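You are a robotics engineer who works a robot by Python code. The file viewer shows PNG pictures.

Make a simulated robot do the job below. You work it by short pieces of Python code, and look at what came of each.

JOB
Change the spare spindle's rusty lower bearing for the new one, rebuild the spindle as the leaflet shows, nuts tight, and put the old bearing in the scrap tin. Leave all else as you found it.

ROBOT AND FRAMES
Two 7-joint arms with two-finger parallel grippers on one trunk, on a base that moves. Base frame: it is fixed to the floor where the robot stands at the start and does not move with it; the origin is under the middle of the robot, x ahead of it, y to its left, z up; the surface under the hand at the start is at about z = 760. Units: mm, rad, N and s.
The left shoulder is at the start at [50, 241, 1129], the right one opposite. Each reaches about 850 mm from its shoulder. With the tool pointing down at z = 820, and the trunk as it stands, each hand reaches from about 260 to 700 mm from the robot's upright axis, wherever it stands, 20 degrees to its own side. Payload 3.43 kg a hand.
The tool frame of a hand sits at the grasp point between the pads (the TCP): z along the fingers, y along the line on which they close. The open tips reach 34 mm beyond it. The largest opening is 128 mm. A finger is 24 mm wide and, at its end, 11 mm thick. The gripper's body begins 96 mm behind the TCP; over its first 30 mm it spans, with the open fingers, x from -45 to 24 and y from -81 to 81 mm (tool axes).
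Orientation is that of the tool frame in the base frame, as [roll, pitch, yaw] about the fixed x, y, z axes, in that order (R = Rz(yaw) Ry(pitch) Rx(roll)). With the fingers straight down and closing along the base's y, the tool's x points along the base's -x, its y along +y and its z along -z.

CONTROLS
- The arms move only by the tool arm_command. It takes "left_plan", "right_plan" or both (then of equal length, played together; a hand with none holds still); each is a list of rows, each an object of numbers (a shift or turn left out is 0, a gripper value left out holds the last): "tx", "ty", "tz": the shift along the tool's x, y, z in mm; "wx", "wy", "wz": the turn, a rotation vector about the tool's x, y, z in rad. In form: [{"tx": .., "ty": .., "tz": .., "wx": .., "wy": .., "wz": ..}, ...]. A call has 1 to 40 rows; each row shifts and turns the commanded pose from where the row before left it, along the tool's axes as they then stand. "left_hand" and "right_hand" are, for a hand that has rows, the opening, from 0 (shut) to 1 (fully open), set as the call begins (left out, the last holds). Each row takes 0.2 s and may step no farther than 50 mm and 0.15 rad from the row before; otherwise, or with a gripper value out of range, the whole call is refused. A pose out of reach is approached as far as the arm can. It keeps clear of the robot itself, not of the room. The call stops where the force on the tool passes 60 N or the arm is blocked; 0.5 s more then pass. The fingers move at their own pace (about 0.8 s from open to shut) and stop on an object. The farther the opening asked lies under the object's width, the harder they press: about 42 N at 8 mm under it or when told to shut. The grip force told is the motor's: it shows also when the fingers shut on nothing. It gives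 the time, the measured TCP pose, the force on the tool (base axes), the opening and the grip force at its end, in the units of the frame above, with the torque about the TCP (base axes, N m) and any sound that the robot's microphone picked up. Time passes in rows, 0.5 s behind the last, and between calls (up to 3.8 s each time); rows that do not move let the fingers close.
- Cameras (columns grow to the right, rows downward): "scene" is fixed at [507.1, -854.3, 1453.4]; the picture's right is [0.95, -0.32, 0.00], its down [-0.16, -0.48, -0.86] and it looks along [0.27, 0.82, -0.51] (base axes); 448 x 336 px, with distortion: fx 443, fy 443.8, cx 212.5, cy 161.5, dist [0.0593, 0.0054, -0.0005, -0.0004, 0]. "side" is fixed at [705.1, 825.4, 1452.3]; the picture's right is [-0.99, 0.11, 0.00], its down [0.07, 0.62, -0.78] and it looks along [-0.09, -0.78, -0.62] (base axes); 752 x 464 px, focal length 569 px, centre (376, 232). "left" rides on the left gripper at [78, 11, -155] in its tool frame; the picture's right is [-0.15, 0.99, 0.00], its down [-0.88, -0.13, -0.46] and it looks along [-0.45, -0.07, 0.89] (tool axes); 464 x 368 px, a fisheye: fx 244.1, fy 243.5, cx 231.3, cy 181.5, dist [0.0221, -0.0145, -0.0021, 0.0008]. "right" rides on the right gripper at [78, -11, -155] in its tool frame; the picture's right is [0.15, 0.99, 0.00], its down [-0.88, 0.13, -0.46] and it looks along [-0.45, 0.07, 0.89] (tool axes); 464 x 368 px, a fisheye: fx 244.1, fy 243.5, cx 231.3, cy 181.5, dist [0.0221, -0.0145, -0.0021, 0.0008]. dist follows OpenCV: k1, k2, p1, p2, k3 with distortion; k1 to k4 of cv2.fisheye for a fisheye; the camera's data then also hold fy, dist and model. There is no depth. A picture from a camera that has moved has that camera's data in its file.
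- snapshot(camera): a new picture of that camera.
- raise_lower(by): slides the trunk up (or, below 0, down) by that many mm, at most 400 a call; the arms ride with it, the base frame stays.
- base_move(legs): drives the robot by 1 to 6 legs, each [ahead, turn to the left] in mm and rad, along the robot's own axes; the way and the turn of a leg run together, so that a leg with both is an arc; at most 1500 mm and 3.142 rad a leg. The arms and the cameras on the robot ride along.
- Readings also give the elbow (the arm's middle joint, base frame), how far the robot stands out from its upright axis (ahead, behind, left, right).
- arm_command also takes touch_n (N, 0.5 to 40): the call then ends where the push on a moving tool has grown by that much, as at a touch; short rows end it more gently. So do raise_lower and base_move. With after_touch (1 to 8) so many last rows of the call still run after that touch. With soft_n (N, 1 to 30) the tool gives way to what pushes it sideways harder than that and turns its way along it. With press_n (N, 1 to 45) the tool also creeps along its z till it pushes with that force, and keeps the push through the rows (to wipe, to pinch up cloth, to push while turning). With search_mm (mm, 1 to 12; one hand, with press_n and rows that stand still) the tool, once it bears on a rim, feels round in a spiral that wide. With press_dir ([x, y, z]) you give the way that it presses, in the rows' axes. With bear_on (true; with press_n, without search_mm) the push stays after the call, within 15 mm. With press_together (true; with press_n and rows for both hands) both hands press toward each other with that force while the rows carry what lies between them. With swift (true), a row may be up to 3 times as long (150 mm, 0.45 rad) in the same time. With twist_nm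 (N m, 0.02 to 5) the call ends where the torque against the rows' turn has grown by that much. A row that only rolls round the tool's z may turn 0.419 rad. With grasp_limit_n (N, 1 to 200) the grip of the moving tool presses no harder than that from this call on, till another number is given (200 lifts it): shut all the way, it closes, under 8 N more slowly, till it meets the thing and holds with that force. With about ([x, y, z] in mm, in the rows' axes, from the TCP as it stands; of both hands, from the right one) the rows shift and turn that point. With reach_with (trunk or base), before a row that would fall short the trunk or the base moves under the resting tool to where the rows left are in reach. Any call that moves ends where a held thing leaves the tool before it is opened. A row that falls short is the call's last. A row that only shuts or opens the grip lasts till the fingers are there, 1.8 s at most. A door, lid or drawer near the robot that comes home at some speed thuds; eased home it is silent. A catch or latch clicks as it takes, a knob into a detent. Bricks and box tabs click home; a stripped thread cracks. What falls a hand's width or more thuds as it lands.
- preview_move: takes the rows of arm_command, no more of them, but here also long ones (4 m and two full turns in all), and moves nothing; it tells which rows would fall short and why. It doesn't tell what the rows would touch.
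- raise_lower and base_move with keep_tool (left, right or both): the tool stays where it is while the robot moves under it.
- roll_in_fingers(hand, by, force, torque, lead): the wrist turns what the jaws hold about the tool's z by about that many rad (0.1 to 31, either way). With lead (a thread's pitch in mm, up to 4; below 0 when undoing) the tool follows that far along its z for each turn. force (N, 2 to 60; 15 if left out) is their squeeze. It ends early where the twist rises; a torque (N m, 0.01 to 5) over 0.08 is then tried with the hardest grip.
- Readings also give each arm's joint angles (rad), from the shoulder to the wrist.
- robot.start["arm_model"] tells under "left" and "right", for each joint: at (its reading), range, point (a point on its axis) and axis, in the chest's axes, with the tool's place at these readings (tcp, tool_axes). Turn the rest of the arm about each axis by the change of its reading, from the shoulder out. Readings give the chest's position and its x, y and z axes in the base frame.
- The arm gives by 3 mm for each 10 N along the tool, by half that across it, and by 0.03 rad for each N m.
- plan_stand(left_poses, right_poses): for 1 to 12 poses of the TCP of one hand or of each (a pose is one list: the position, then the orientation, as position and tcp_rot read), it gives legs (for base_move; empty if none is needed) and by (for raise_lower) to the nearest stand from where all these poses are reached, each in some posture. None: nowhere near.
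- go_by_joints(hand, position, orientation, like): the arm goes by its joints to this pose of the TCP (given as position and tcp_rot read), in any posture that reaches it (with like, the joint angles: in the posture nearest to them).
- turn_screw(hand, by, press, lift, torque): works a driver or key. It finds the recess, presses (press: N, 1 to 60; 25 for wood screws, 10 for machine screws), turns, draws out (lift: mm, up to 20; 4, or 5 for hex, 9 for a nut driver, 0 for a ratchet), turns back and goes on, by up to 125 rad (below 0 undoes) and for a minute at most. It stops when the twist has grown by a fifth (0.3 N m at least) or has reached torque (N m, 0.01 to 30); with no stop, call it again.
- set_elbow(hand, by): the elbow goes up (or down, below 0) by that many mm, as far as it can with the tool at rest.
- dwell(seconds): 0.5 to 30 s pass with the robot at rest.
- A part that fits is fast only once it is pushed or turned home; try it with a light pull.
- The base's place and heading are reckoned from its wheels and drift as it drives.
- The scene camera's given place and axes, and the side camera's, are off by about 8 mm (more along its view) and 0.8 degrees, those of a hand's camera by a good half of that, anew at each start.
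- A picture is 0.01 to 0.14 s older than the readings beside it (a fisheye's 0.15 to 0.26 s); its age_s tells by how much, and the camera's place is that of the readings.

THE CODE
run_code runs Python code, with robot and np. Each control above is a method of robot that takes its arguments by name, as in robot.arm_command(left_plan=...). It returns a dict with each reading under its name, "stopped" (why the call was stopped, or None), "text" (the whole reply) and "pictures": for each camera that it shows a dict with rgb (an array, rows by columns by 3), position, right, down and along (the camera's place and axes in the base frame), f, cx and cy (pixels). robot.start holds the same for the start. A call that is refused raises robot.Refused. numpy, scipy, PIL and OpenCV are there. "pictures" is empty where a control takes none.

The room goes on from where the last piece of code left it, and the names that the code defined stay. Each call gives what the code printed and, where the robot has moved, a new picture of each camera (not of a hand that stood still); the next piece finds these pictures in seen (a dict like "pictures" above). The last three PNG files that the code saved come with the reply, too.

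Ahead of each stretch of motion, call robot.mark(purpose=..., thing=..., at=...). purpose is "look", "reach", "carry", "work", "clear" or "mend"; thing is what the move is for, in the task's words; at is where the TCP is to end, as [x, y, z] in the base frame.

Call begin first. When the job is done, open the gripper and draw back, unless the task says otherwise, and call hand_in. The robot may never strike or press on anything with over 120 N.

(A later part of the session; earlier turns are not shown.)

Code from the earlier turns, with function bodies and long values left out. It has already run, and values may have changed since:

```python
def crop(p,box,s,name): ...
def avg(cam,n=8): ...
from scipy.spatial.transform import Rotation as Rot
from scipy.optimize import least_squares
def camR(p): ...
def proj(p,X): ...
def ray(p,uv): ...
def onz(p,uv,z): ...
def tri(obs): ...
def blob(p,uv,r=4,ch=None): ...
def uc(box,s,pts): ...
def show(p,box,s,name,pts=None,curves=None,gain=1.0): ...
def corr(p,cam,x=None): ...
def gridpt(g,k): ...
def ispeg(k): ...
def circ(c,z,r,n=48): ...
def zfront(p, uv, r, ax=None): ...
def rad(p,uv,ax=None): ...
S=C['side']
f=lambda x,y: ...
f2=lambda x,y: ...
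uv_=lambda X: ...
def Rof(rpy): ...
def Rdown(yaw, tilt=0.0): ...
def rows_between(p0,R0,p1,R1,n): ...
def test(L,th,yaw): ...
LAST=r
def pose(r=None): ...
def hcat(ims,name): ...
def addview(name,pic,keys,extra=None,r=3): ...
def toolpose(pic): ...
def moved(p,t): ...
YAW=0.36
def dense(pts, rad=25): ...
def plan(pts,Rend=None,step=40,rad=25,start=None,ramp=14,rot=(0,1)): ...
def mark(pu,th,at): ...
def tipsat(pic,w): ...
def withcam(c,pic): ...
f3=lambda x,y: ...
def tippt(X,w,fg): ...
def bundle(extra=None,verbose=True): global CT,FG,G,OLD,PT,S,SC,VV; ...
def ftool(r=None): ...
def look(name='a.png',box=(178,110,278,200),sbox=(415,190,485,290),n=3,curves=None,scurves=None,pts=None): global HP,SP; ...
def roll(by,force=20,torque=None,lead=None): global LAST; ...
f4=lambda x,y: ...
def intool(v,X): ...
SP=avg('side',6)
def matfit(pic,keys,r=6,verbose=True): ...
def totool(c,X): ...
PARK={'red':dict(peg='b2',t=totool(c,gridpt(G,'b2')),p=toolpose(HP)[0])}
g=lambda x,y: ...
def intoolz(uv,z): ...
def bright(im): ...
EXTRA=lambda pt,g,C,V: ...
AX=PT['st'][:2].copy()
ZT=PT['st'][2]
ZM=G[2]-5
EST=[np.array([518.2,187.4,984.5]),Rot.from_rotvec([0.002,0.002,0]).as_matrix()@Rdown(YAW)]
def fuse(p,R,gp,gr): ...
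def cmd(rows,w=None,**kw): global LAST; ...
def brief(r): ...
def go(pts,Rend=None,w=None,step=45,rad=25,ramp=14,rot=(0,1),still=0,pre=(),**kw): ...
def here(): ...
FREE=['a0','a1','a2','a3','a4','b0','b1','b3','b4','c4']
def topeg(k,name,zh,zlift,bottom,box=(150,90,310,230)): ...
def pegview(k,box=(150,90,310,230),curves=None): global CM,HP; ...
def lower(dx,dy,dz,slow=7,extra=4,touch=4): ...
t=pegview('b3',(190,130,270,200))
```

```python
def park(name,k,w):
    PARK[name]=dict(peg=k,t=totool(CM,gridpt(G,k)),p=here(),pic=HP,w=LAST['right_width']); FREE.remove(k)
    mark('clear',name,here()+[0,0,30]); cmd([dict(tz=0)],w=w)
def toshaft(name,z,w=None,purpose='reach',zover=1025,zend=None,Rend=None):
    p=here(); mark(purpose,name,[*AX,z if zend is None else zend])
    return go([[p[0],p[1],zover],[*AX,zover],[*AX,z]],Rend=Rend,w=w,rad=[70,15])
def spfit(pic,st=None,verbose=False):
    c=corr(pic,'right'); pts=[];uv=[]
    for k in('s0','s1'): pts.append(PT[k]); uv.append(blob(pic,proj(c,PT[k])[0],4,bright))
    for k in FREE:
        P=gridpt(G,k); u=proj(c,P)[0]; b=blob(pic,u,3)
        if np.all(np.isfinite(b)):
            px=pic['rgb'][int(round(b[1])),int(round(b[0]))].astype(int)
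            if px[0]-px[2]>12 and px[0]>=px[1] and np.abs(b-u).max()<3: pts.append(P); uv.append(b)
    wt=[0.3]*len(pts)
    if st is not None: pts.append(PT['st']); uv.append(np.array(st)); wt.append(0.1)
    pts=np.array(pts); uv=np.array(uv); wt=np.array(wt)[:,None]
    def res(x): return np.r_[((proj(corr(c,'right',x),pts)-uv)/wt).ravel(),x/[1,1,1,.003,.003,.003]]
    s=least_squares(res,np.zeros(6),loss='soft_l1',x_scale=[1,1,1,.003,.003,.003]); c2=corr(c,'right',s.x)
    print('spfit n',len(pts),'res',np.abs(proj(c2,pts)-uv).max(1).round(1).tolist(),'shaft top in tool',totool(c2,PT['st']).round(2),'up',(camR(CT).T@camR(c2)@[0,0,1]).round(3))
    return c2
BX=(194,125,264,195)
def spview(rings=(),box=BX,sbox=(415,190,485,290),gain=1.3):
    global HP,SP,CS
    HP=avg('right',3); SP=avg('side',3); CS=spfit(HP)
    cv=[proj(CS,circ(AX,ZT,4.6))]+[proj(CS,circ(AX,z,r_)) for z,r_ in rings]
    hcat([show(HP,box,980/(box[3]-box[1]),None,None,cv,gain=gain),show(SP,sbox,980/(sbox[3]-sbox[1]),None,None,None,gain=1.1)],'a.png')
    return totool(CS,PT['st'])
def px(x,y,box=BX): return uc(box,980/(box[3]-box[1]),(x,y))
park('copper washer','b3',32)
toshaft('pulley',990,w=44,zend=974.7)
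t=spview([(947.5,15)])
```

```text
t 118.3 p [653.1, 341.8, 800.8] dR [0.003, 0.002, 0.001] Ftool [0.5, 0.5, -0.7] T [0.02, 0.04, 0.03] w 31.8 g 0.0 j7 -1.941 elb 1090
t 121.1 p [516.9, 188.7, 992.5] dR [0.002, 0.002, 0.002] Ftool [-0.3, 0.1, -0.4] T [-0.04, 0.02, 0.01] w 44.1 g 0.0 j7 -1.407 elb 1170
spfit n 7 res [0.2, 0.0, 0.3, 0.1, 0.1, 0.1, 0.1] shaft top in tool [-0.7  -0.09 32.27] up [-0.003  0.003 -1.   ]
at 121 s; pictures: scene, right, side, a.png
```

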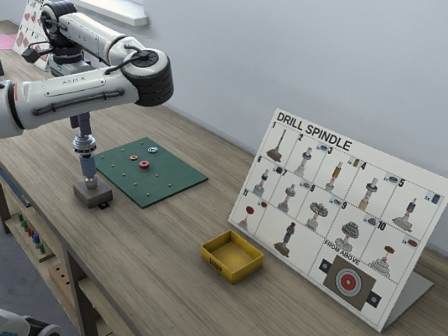

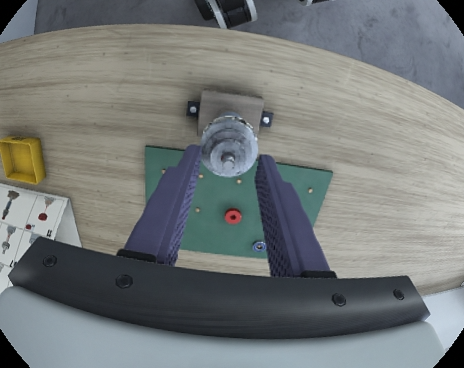

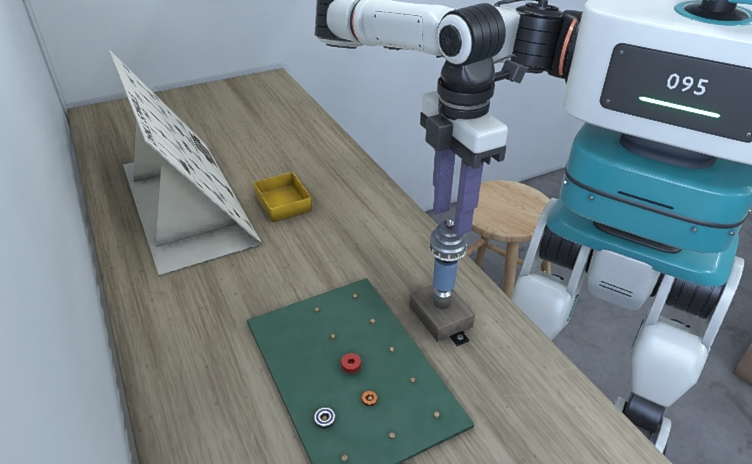

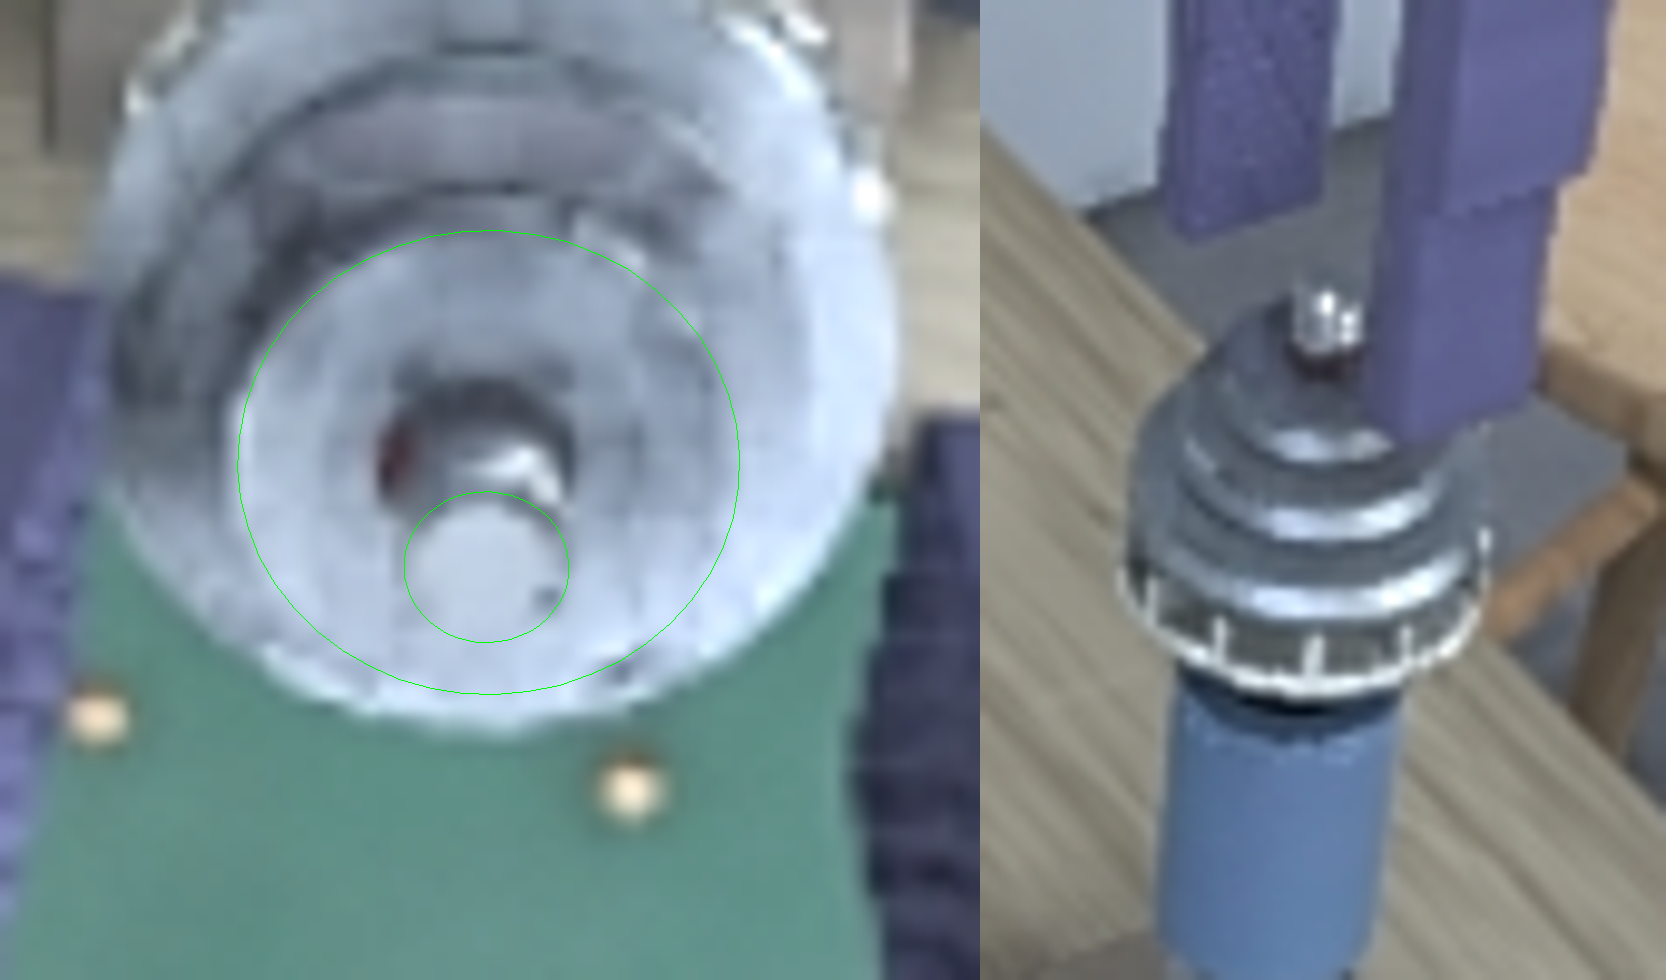

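```python
def down(dx,dy,dz,w=None):
    n=max(2,int(np.ceil(dz/12))); wts=np.array([1.]*(n-1)+[0.55]); wts/=wts.sum()
    return cmd([dict(tx=float(dx) if i==0 else 0.,ty=float(dy) if i==0 else 0.,tz=float(dz*wts[i])) for i in range(n)],w=w)
def grip(f=20,n=3):
    r=cmd([dict(tz=0)]*n,w=0,grasp_limit_n=f); return r
down(t[0],t[1],t[2]-13.3,w=39); grip(25)
t=spview([(947.5,15)]); GRIP={'pulley':t}
```

```text
t 122.2 p [518.0, 189.6, 972.2] dR [0.001, 0.004, 0.002] Ftool [0.2, 0.1, 0.5] T [0.0, -0.01, -0.02] w 38.8 g 0.0 j7 -1.414 elb 1159
t 123.8 p [518.2, 189.5, 972.4] dR [-0.003, 0.002, 0.003] Ftool [-0.1, -0.0, -0.0] T [-0.01, 0.01, -0.01] w 29.3 g 24.1 j7 -1.415 elb 1161
spfit n 6 res [0.1, 0.2, 0.1, 1.1, 0.2, 0.1] shaft top in tool [ 1.17 -0.75 11.06] up [ 0.005 -0.001 -1.   ]
at 124 s; pictures: scene, right, side, a.png
```

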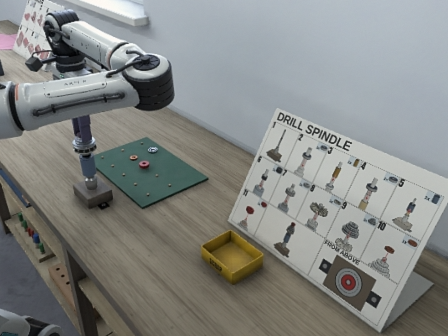

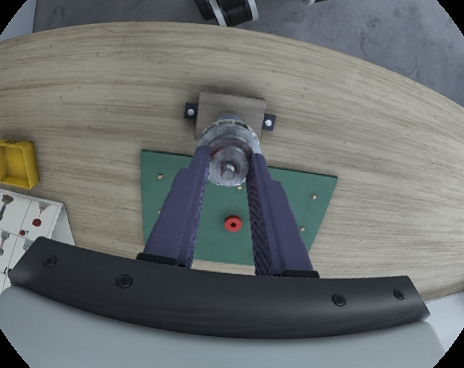

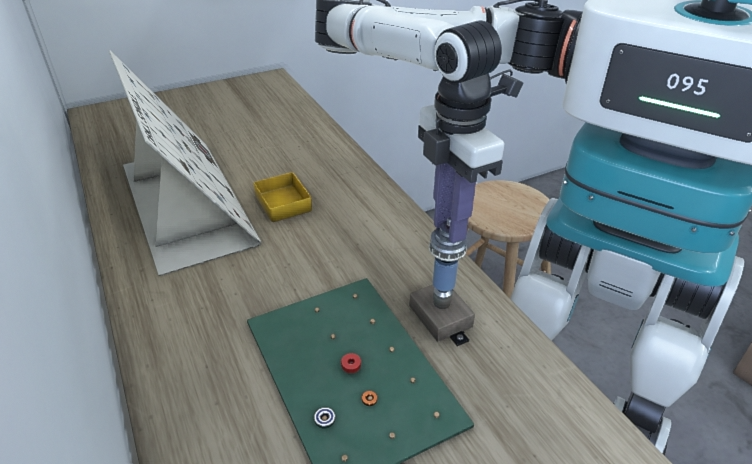

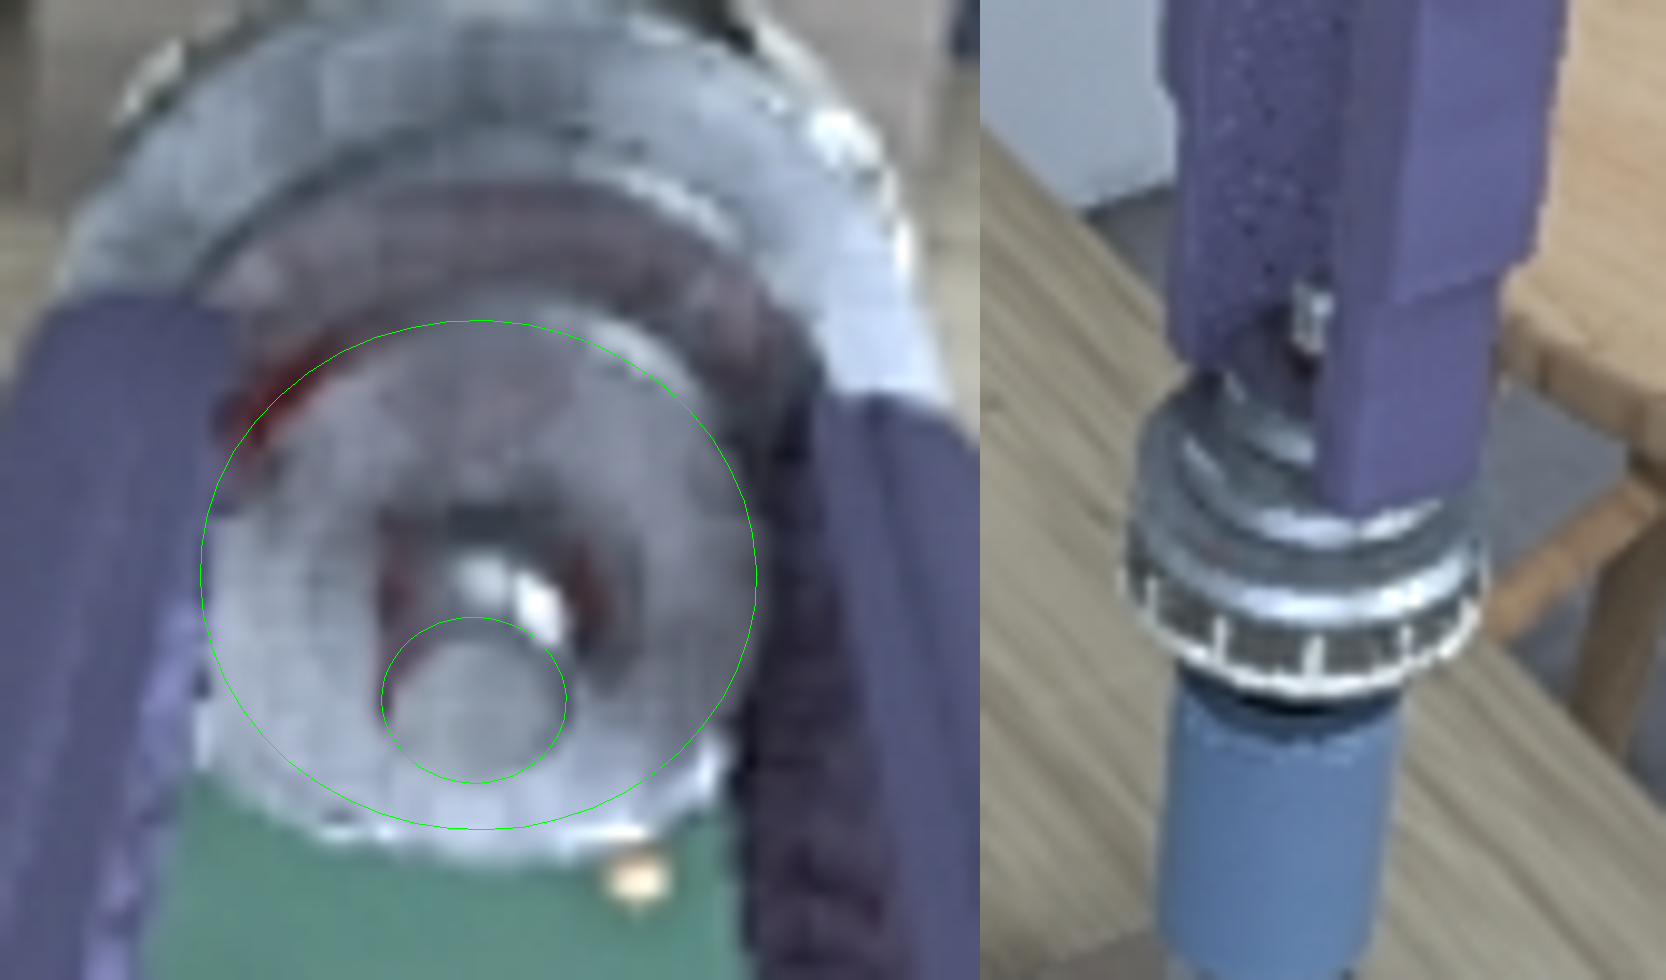

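```python
def vrows(steps):
    v=EST[1].T@np.array([0,0,1.]); return [dict(tx=float(v[0]*s),ty=float(v[1]*s),tz=float(v[2]*s)) for s in steps]
def offshaft(k,name,bottom,hover=25,vmax=20,box=(150,90,310,230)):
    P=gridpt(G,k); p=here(); zc=ZT+bottom+3; d=zc-p[2]; steps=[]; s=4
    while sum(steps)<d: steps.append(min(s,vmax)); s+=4
    steps=np.array(steps)*d/sum(steps); pre=vrows(steps); p1=p+[0,0,d]
    mark('carry',name,[*P[:2],ZM+bottom])
    rows=pre+plan([p1+[0,0,22],[*P[:2],p1[2]-20],[*P[:2],ZM+bottom+hover]],Rdown(YAW),45,[16,100],start=(p1,EST[1].copy()),ramp=18)
    cmd(rows); return pegview(k,box)
t=offshaft('b0','pulley',53.4)
SP=avg('side',4); SCP=avg('scene',4)
hcat([show(SP,(420,205,480,285),12,None),show(SCP,(66,120,108,175),17.4,None)],'b.png')
```

```text
t 127.2 p [721.2, 159.4, 844.1] dR [-0.003, 0.002, 0.003] Ftool [-0.4, 0.1, 0.8] T [-0.01, 0.01, -0.01] w 29.3 g 23.8 j7 -2.136 elb 1117
matfit res {'a0': 0.1, 'a1': 0.2, 'a2': 0.2, 'a3': 0.0, 'a4': 0.0, 'b1': 0.1, 'b4': 0.1, 'c4': 0.1}
peg in tool [-8.400e-01 -1.000e-02  7.564e+01] up [ 0.004 -0.001 -1.   ]
at 127 s; pictures: scene, right, side, a.png, b.png
```

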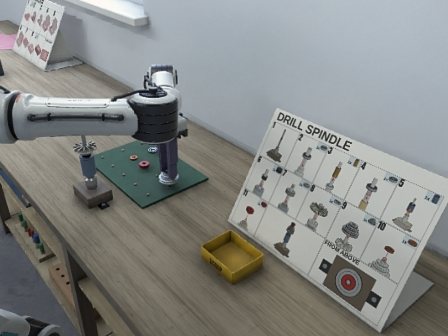

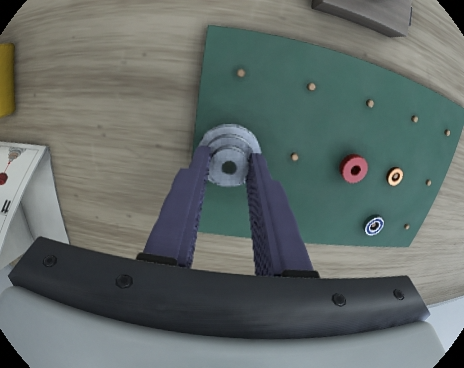

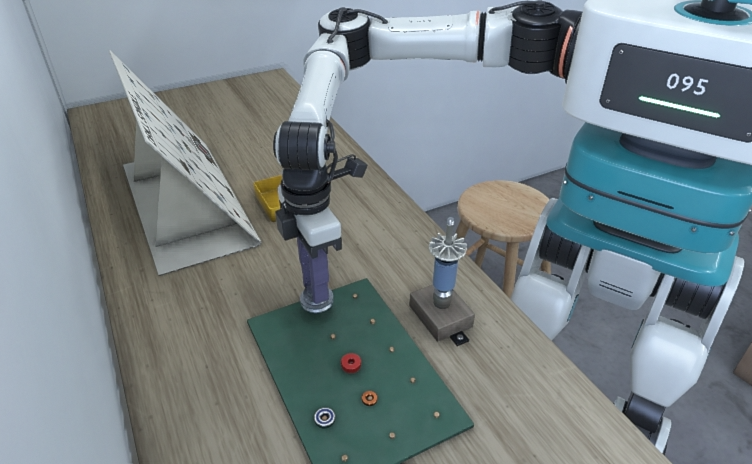

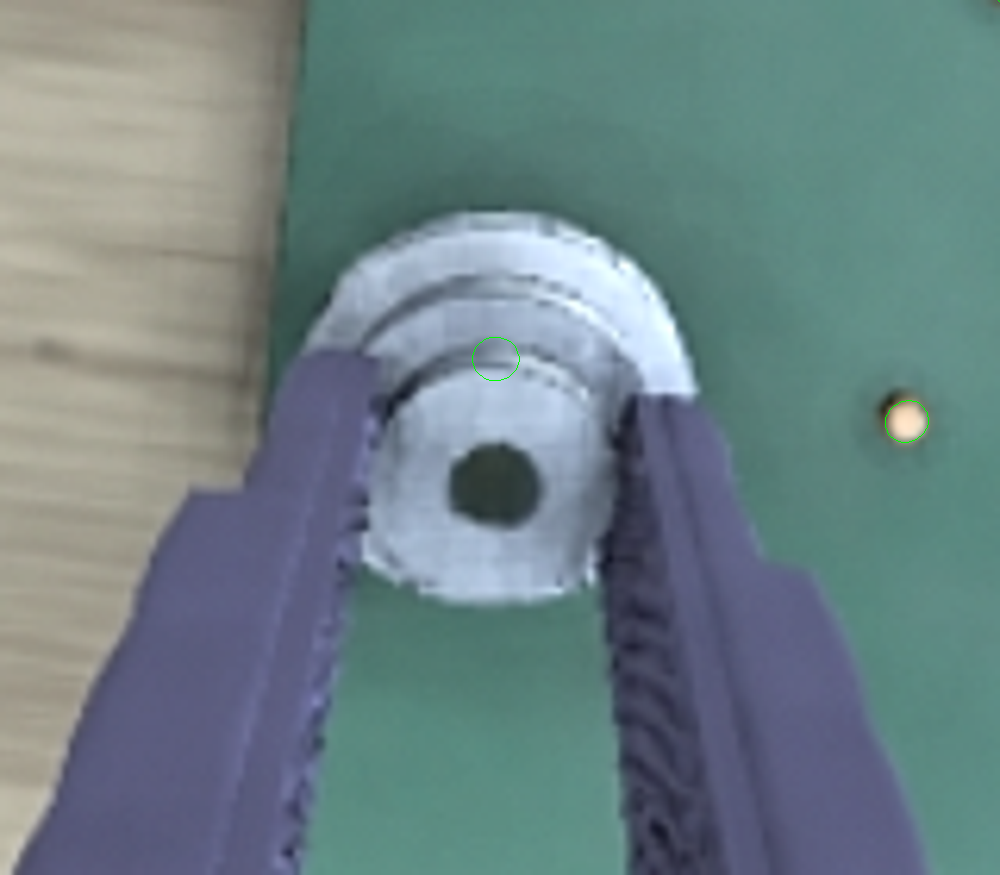

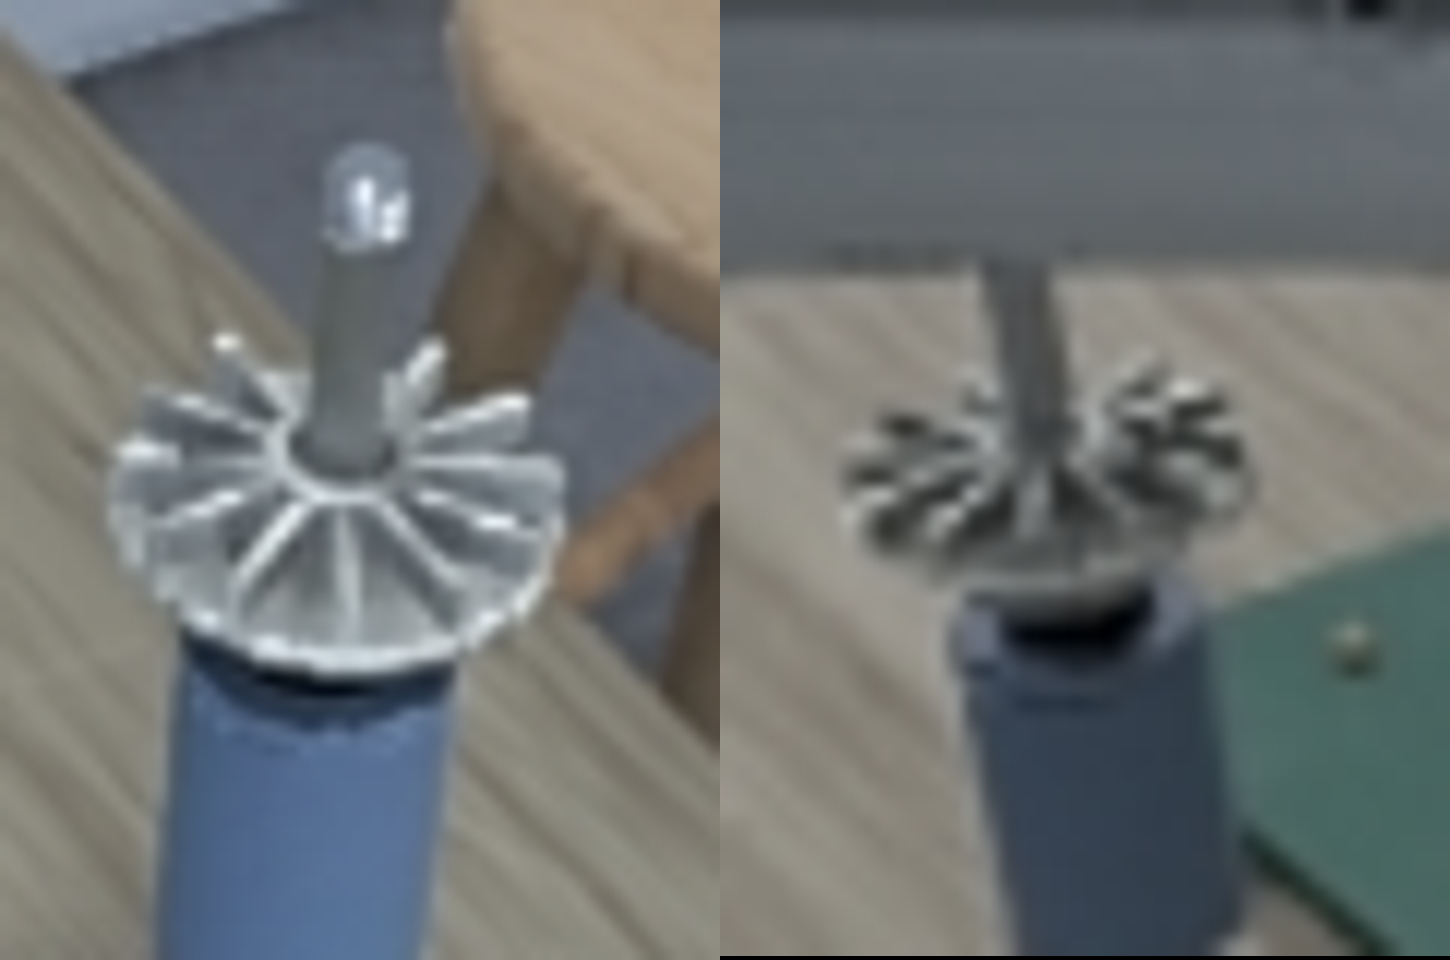

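```python
o=intoolz(uc((150,90),6.25,(495,485)),25.3); print('bore in tool',o.round(2))
lower(t[0]-o[0],t[1]-o[1],t[2]+5-53.4)
t=pegview('b0',(180,110,280,200))
g=lambda x,y: uc((420,205),12,(x,y))
print('fan bottom',zfront(S,g(335,678),28),'disc top',zfront(S,g(337,655),28),'hub top',rad(S,g(343,455)),'sides',rad(S,g(110,490)),rad(S,g(565,500)),'vane top',zfront(S,g(350,585),28), 'thread end',zfront(S,g(362,252),5))
```

```text
bore in tool [ 0.7   0.13 25.3 ]
t 129.2 p [723.4, 161.6, 821.1] dR [-0.002, 0.003, 0.003] Ftool [0.2, -0.5, 0.1] T [-0.02, 0.02, -0.02] w 29.3 g 23.7 j7 -2.147 elb 1108
    stopped in row 5 (right hand): the force on the tool changed by as much as was asked; the commanded pose now lies on the row's line, as far along as the tool got
matfit res {'a0': 0.1, 'a1': 0.1, 'a2': 0.1, 'a3': 0.0, 'b1': 0.1, 'b4': 0.3, 'c4': 0.1}
peg in tool [ 1.85  1.03 50.72] up [ 0.004 -0.002 -1.   ]
fan bottom 904.7194093440423 disc top 908.4505344255695 hub top (-0.6, np.float64(917.1)) sides (27.8, np.float64(908.5)) (-28.3, np.float64(914.6)) vane top 919.7300215185655 thread end 952.838785639651
at 129 s; pictures: scene, right, side, a.png
```

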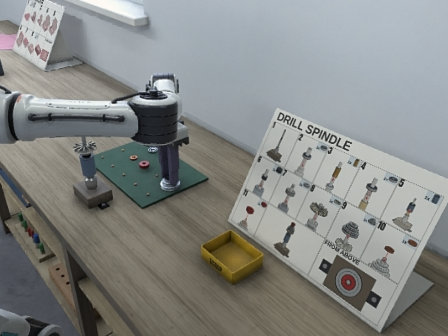

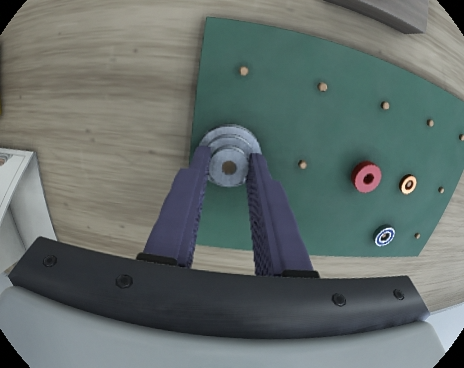

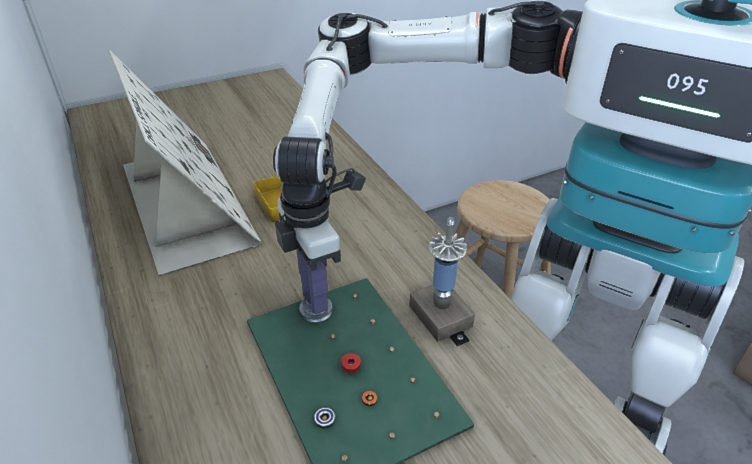

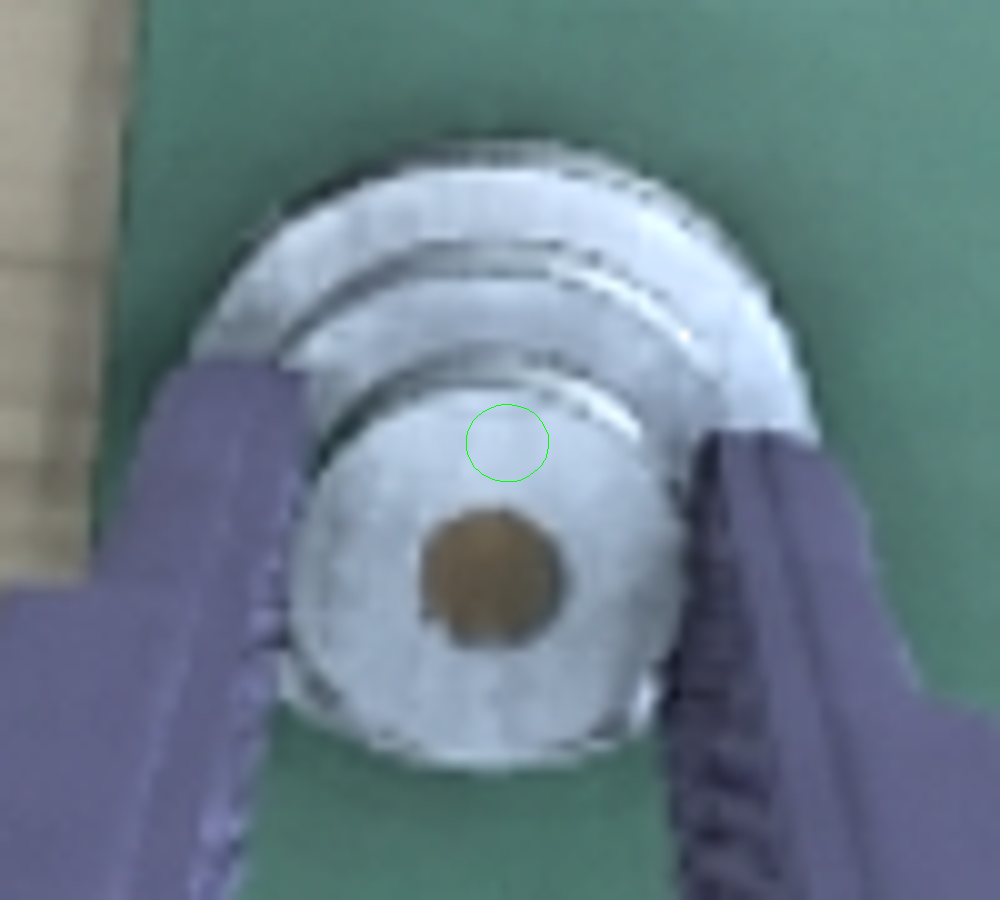

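```python
SP=avg('side',4); P=gridpt(G,'b0')+[1.1,1.2,0]
hcat([show(SP,(292,280,342,330),14,None,[proj(S,gridpt(G,'b1'))[0]],[proj(S,circ(P,ZM+dz,27.5)),proj(S,circ(P,ZM+dz+9,27.5))],gain=1.3) for dz in(0,5)],'a.png')
```

```text
at 129 s; pictures: a.png
```

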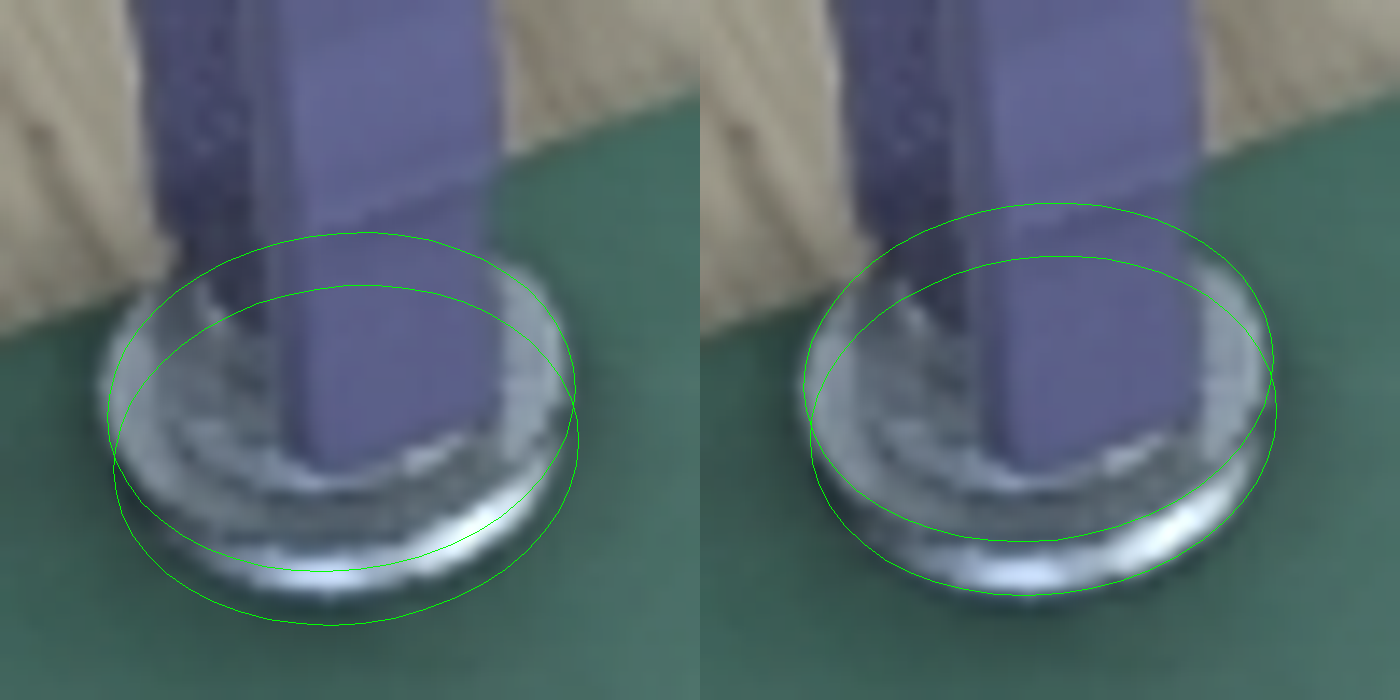

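```python
mark('carry','pulley',[*gridpt(G,'b0')[:2],819])
cmd([dict(tx=0.9,ty=0.7,tz=0),dict(tz=2),dict(tz=2),dict(tz=2)],touch_n=6)
t=pegview('b0',(180,110,280,200))
```

```text
t 130.5 p [723.2, 161.2, 821.5] dR [-0.003, 0.002, 0.003] Ftool [0.1, -0.5, -0.8] T [-0.01, 0.01, 0.02] w 29.3 g 23.5 j7 -2.142 elb 1108
    stopped in row 4 (right hand): the force on the tool changed by as much as was asked; the commanded pose now lies on the row's line, as far along as the tool got
matfit res {'a0': 0.2, 'a1': 0.1, 'a2': 0.1, 'a3': 0.1, 'b1': 0.2, 'b4': 0.2, 'c4': 0.2}
peg in tool [ 1.16  0.36 50.69] up [ 0.004 -0.002 -1.   ]
at 130 s; pictures: scene, side, a.png
```

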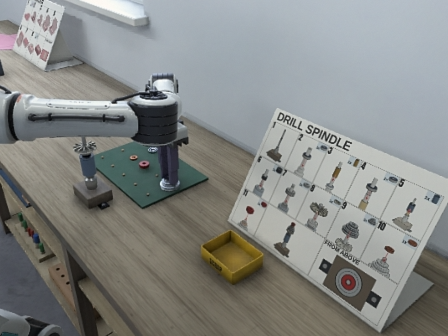

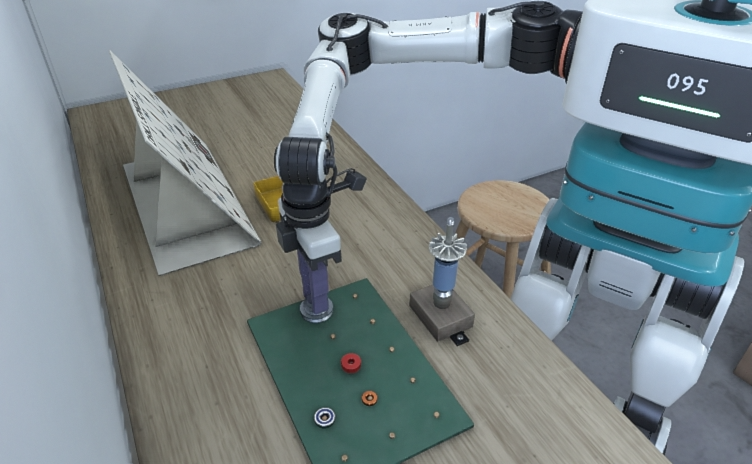

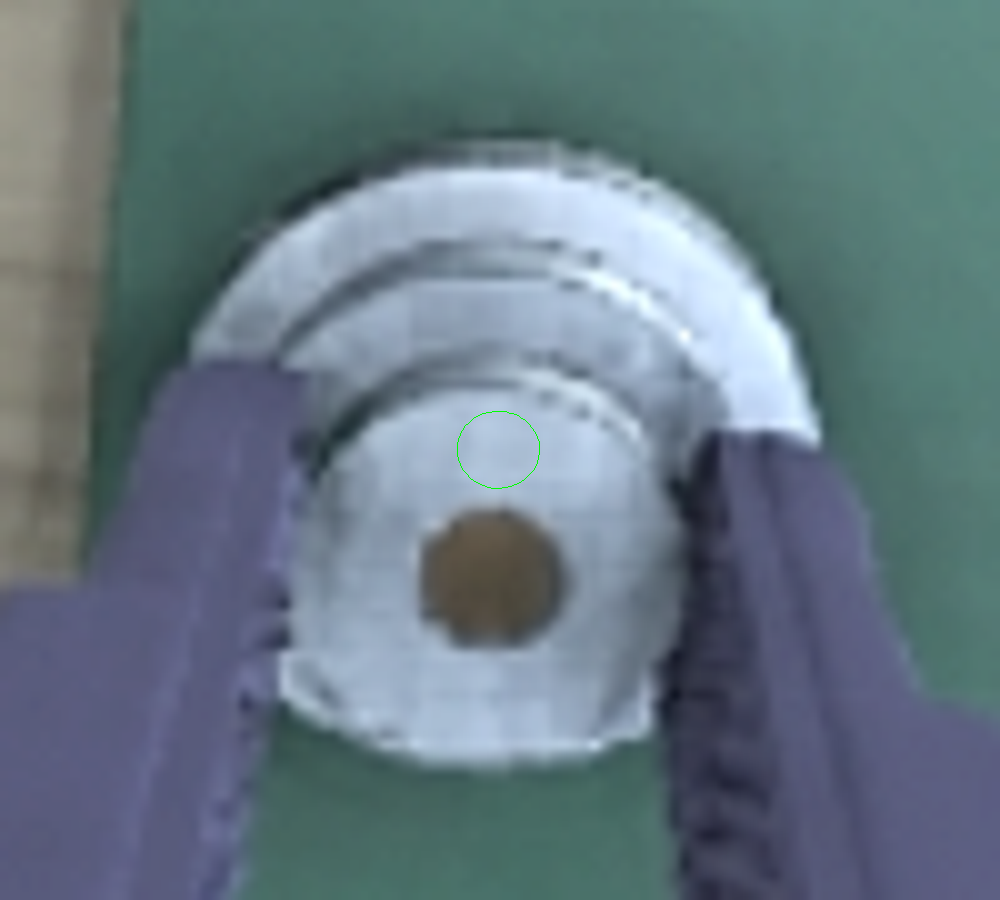

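```python
park('pulley','b0',42)
toshaft('fan',960,w=70,zend=940.5)
t=spview([(918.5,28),(905,28)],box=(184,110,274,200))
```

```text
t 131.2 p [723.2, 161.2, 821.5] dR [-0.003, 0.002, 0.003] Ftool [0.1, 0.0, 0.1] T [-0.01, -0.01, 0.02] w 42.3 g 0.1 j7 -2.142 elb 1108
t 134.2 p [518.4, 187.8, 961.3] dR [-0.003, 0.001, 0.001] Ftool [0.9, 0.0, 0.0] T [0.0, -0.01, -0.01] w 70.3 g 0.1 j7 -1.405 elb 1151
spfit n 5 res [0.1, 0.1, 0.1, 0.3, 0.3] shaft top in tool [-0.64  0.02  0.44] up [-0.001 -0.002 -1.   ]
at 134 s; pictures: scene, right, side, a.png
```

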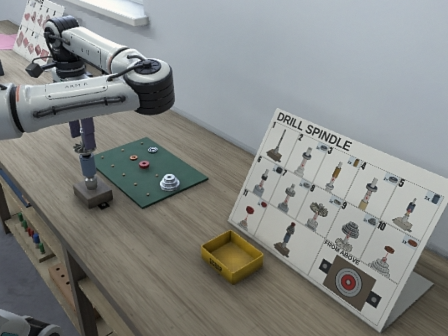

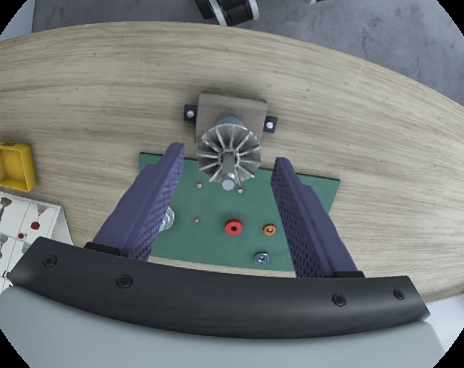

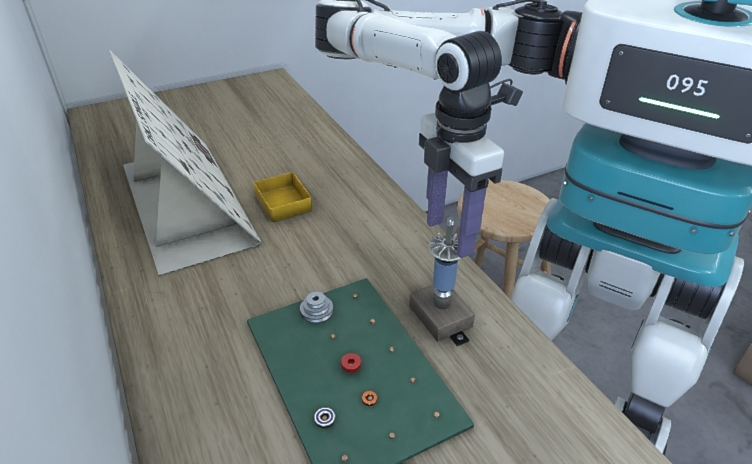

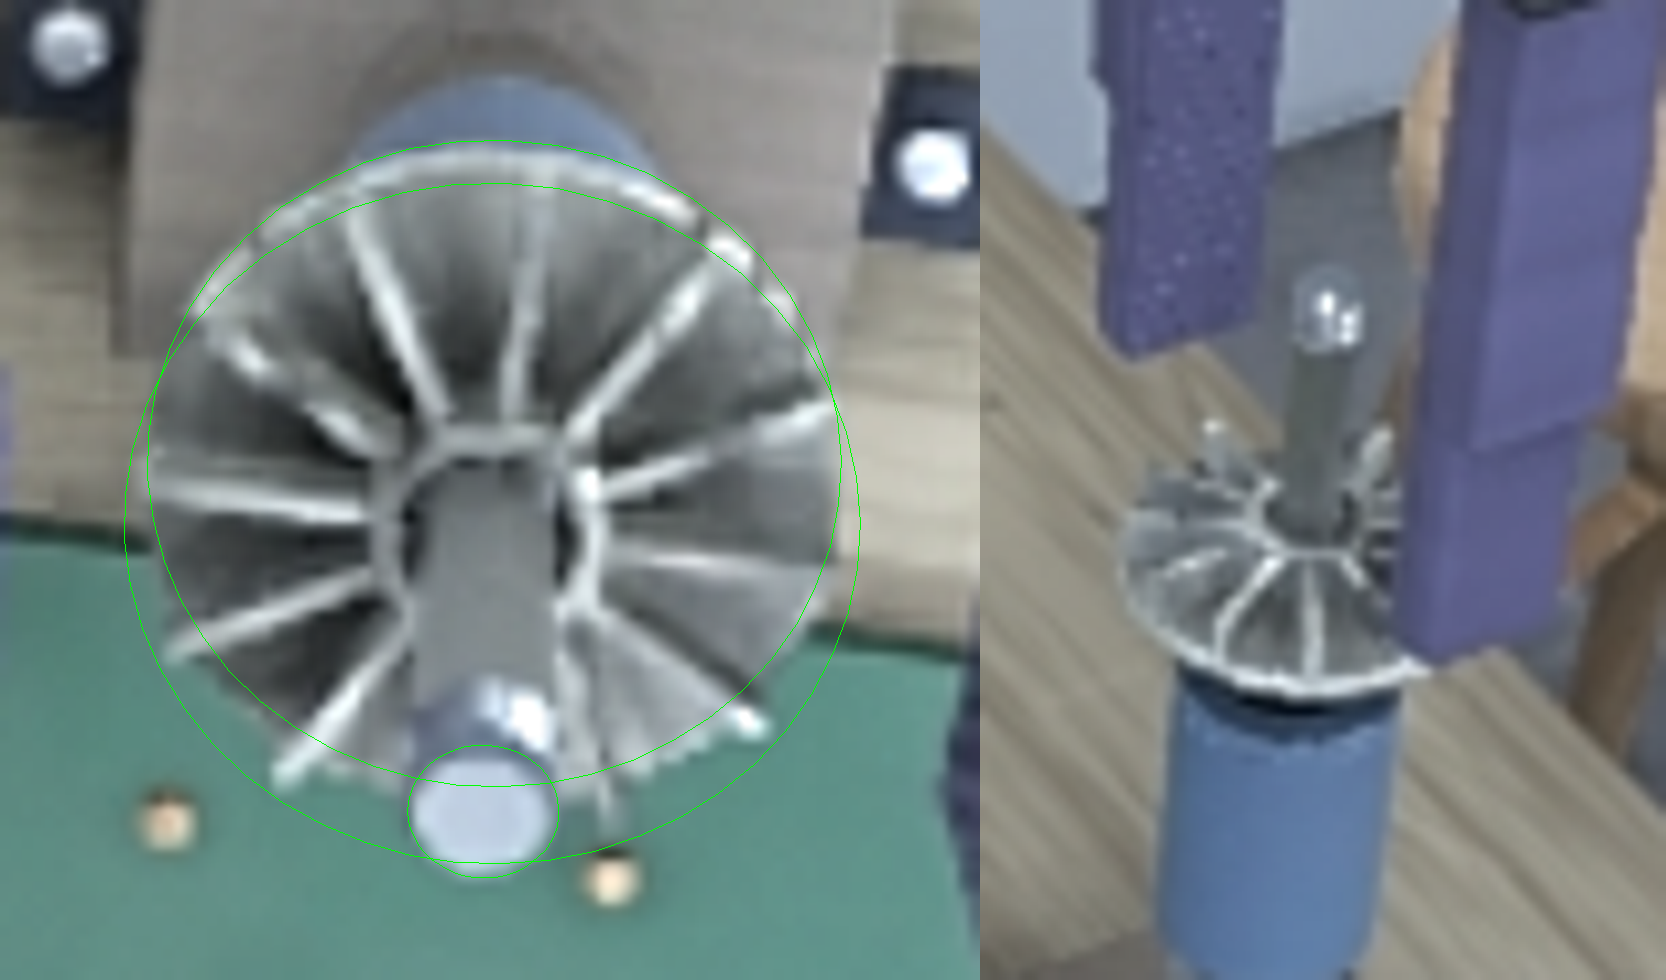

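```python
down(t[0],t[1],t[2]+22.3,w=65); grip(18,4)
t=spview([(916.5,27),(905,28)],box=(179,115,279,215)); GRIP['fan']=t
```

```text
t 135.2 p [519.4, 187.6, 939.0] dR [-0.003, 0.001, 0.001] Ftool [0.8, -0.1, 0.2] T [-0.0, -0.05, 0.0] w 65.5 g 0.1 j7 -1.41 elb 1144
t 137.0 p [519.4, 187.6, 939.1] dR [-0.003, 0.001, 0.001] Ftool [-0.7, -0.2, -0.2] T [0.01, 0.01, -0.01] w 55.3 g 15.2 j7 -1.41 elb 1144
spfit n 5 res [0.1, 0.3, 0.2, 0.2, 0.2] shaft top in tool [ -0.04   0.82 -24.41] up [ 0.002 -0.001 -1.   ]
at 137 s; pictures: scene, right, side, a.png
```

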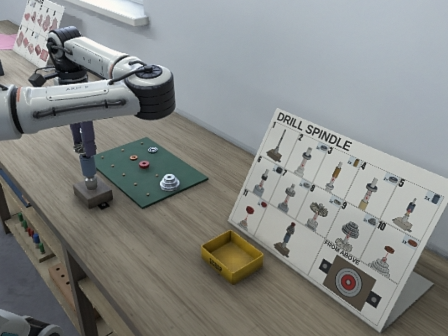

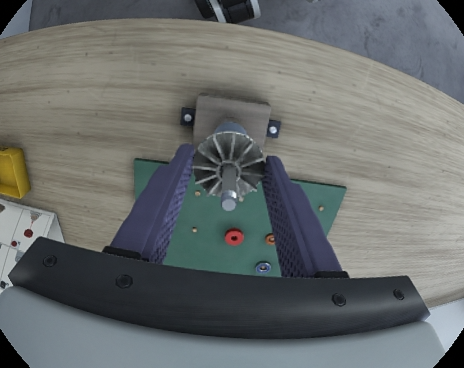

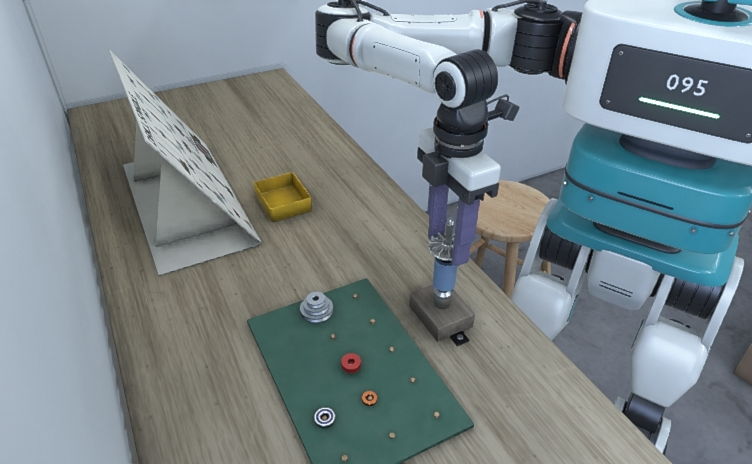

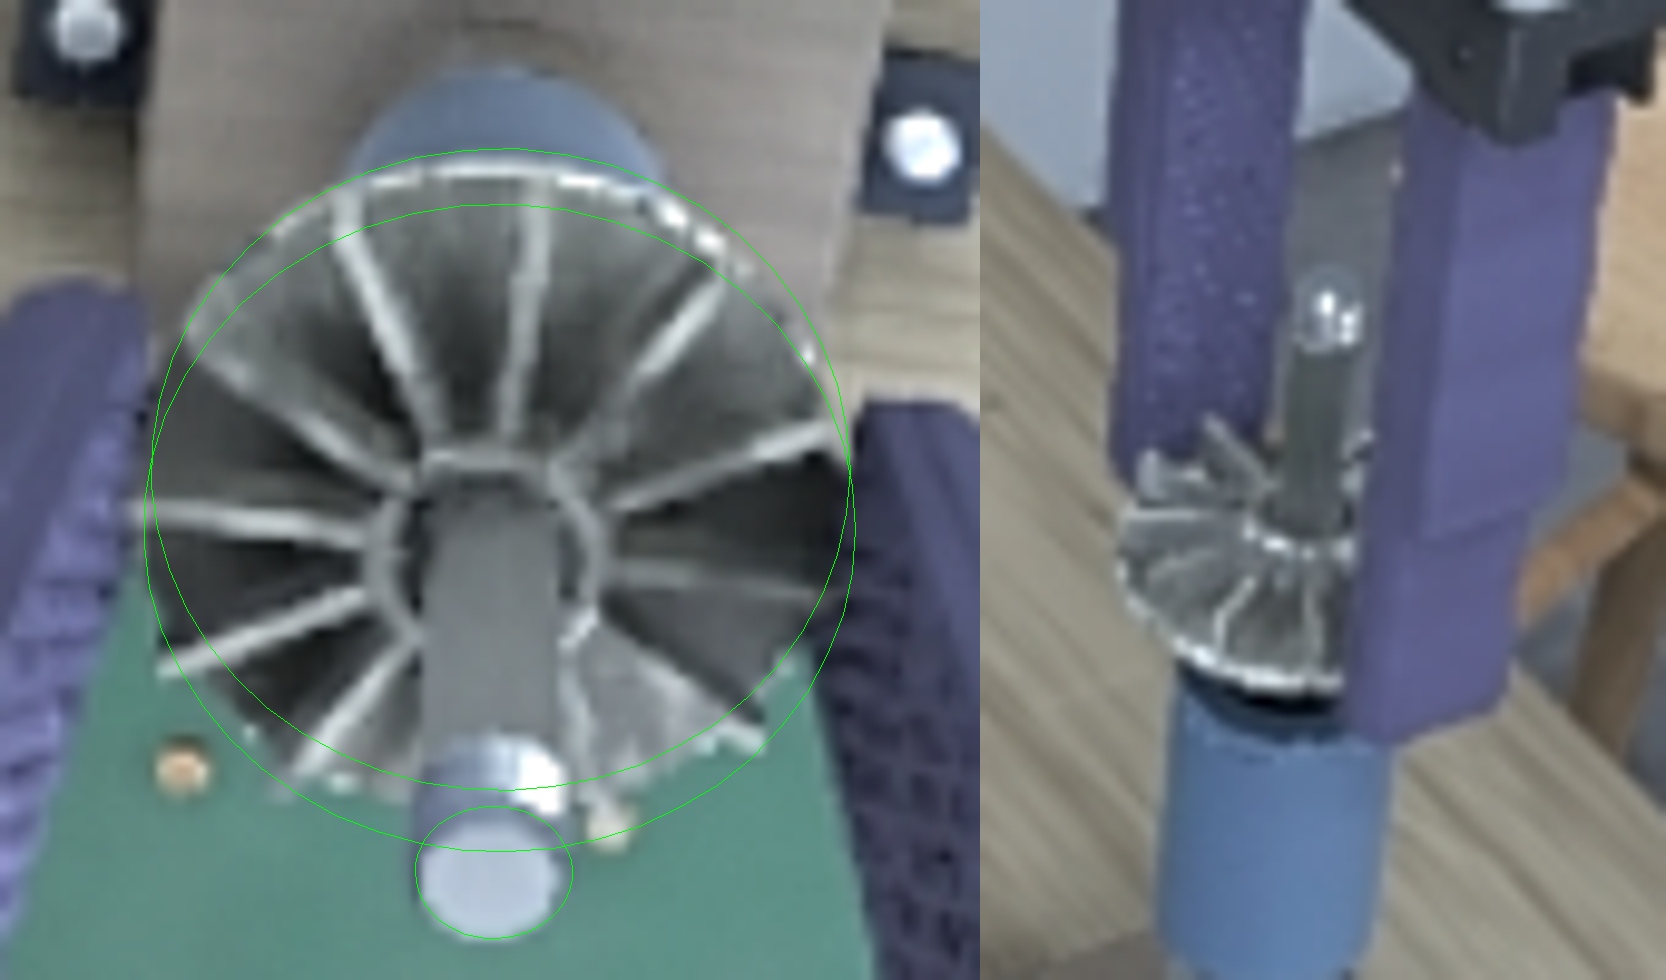

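```python
t=offshaft('b4','fan',35,box=(160,100,300,220))
SP=avg('side',4); SCP=avg('scene',4)
hcat([show(SP,(420,205,480,285),12,None),show(SCP,(66,120,108,175),17.4,None)],'b.png')
```

```text
t 140.8 p [628.1, 403.9, 825.7] dR [-0.003, 0.001, 0.001] Ftool [-0.0, -1.3, -0.3] T [0.02, -0.02, 0.01] w 55.3 g 15.0 j7 -1.951 elb 1096
matfit res {'a1': 0.1, 'a2': 0.2, 'a3': 0.1, 'a4': 0.1, 'b1': 0.0, 'c4': 0.2}
peg in tool [-1.400e+00  4.000e-02  5.766e+01] up [ 0.002 -0.002 -1.   ]
at 141 s; pictures: scene, right, side, a.png, b.png
```

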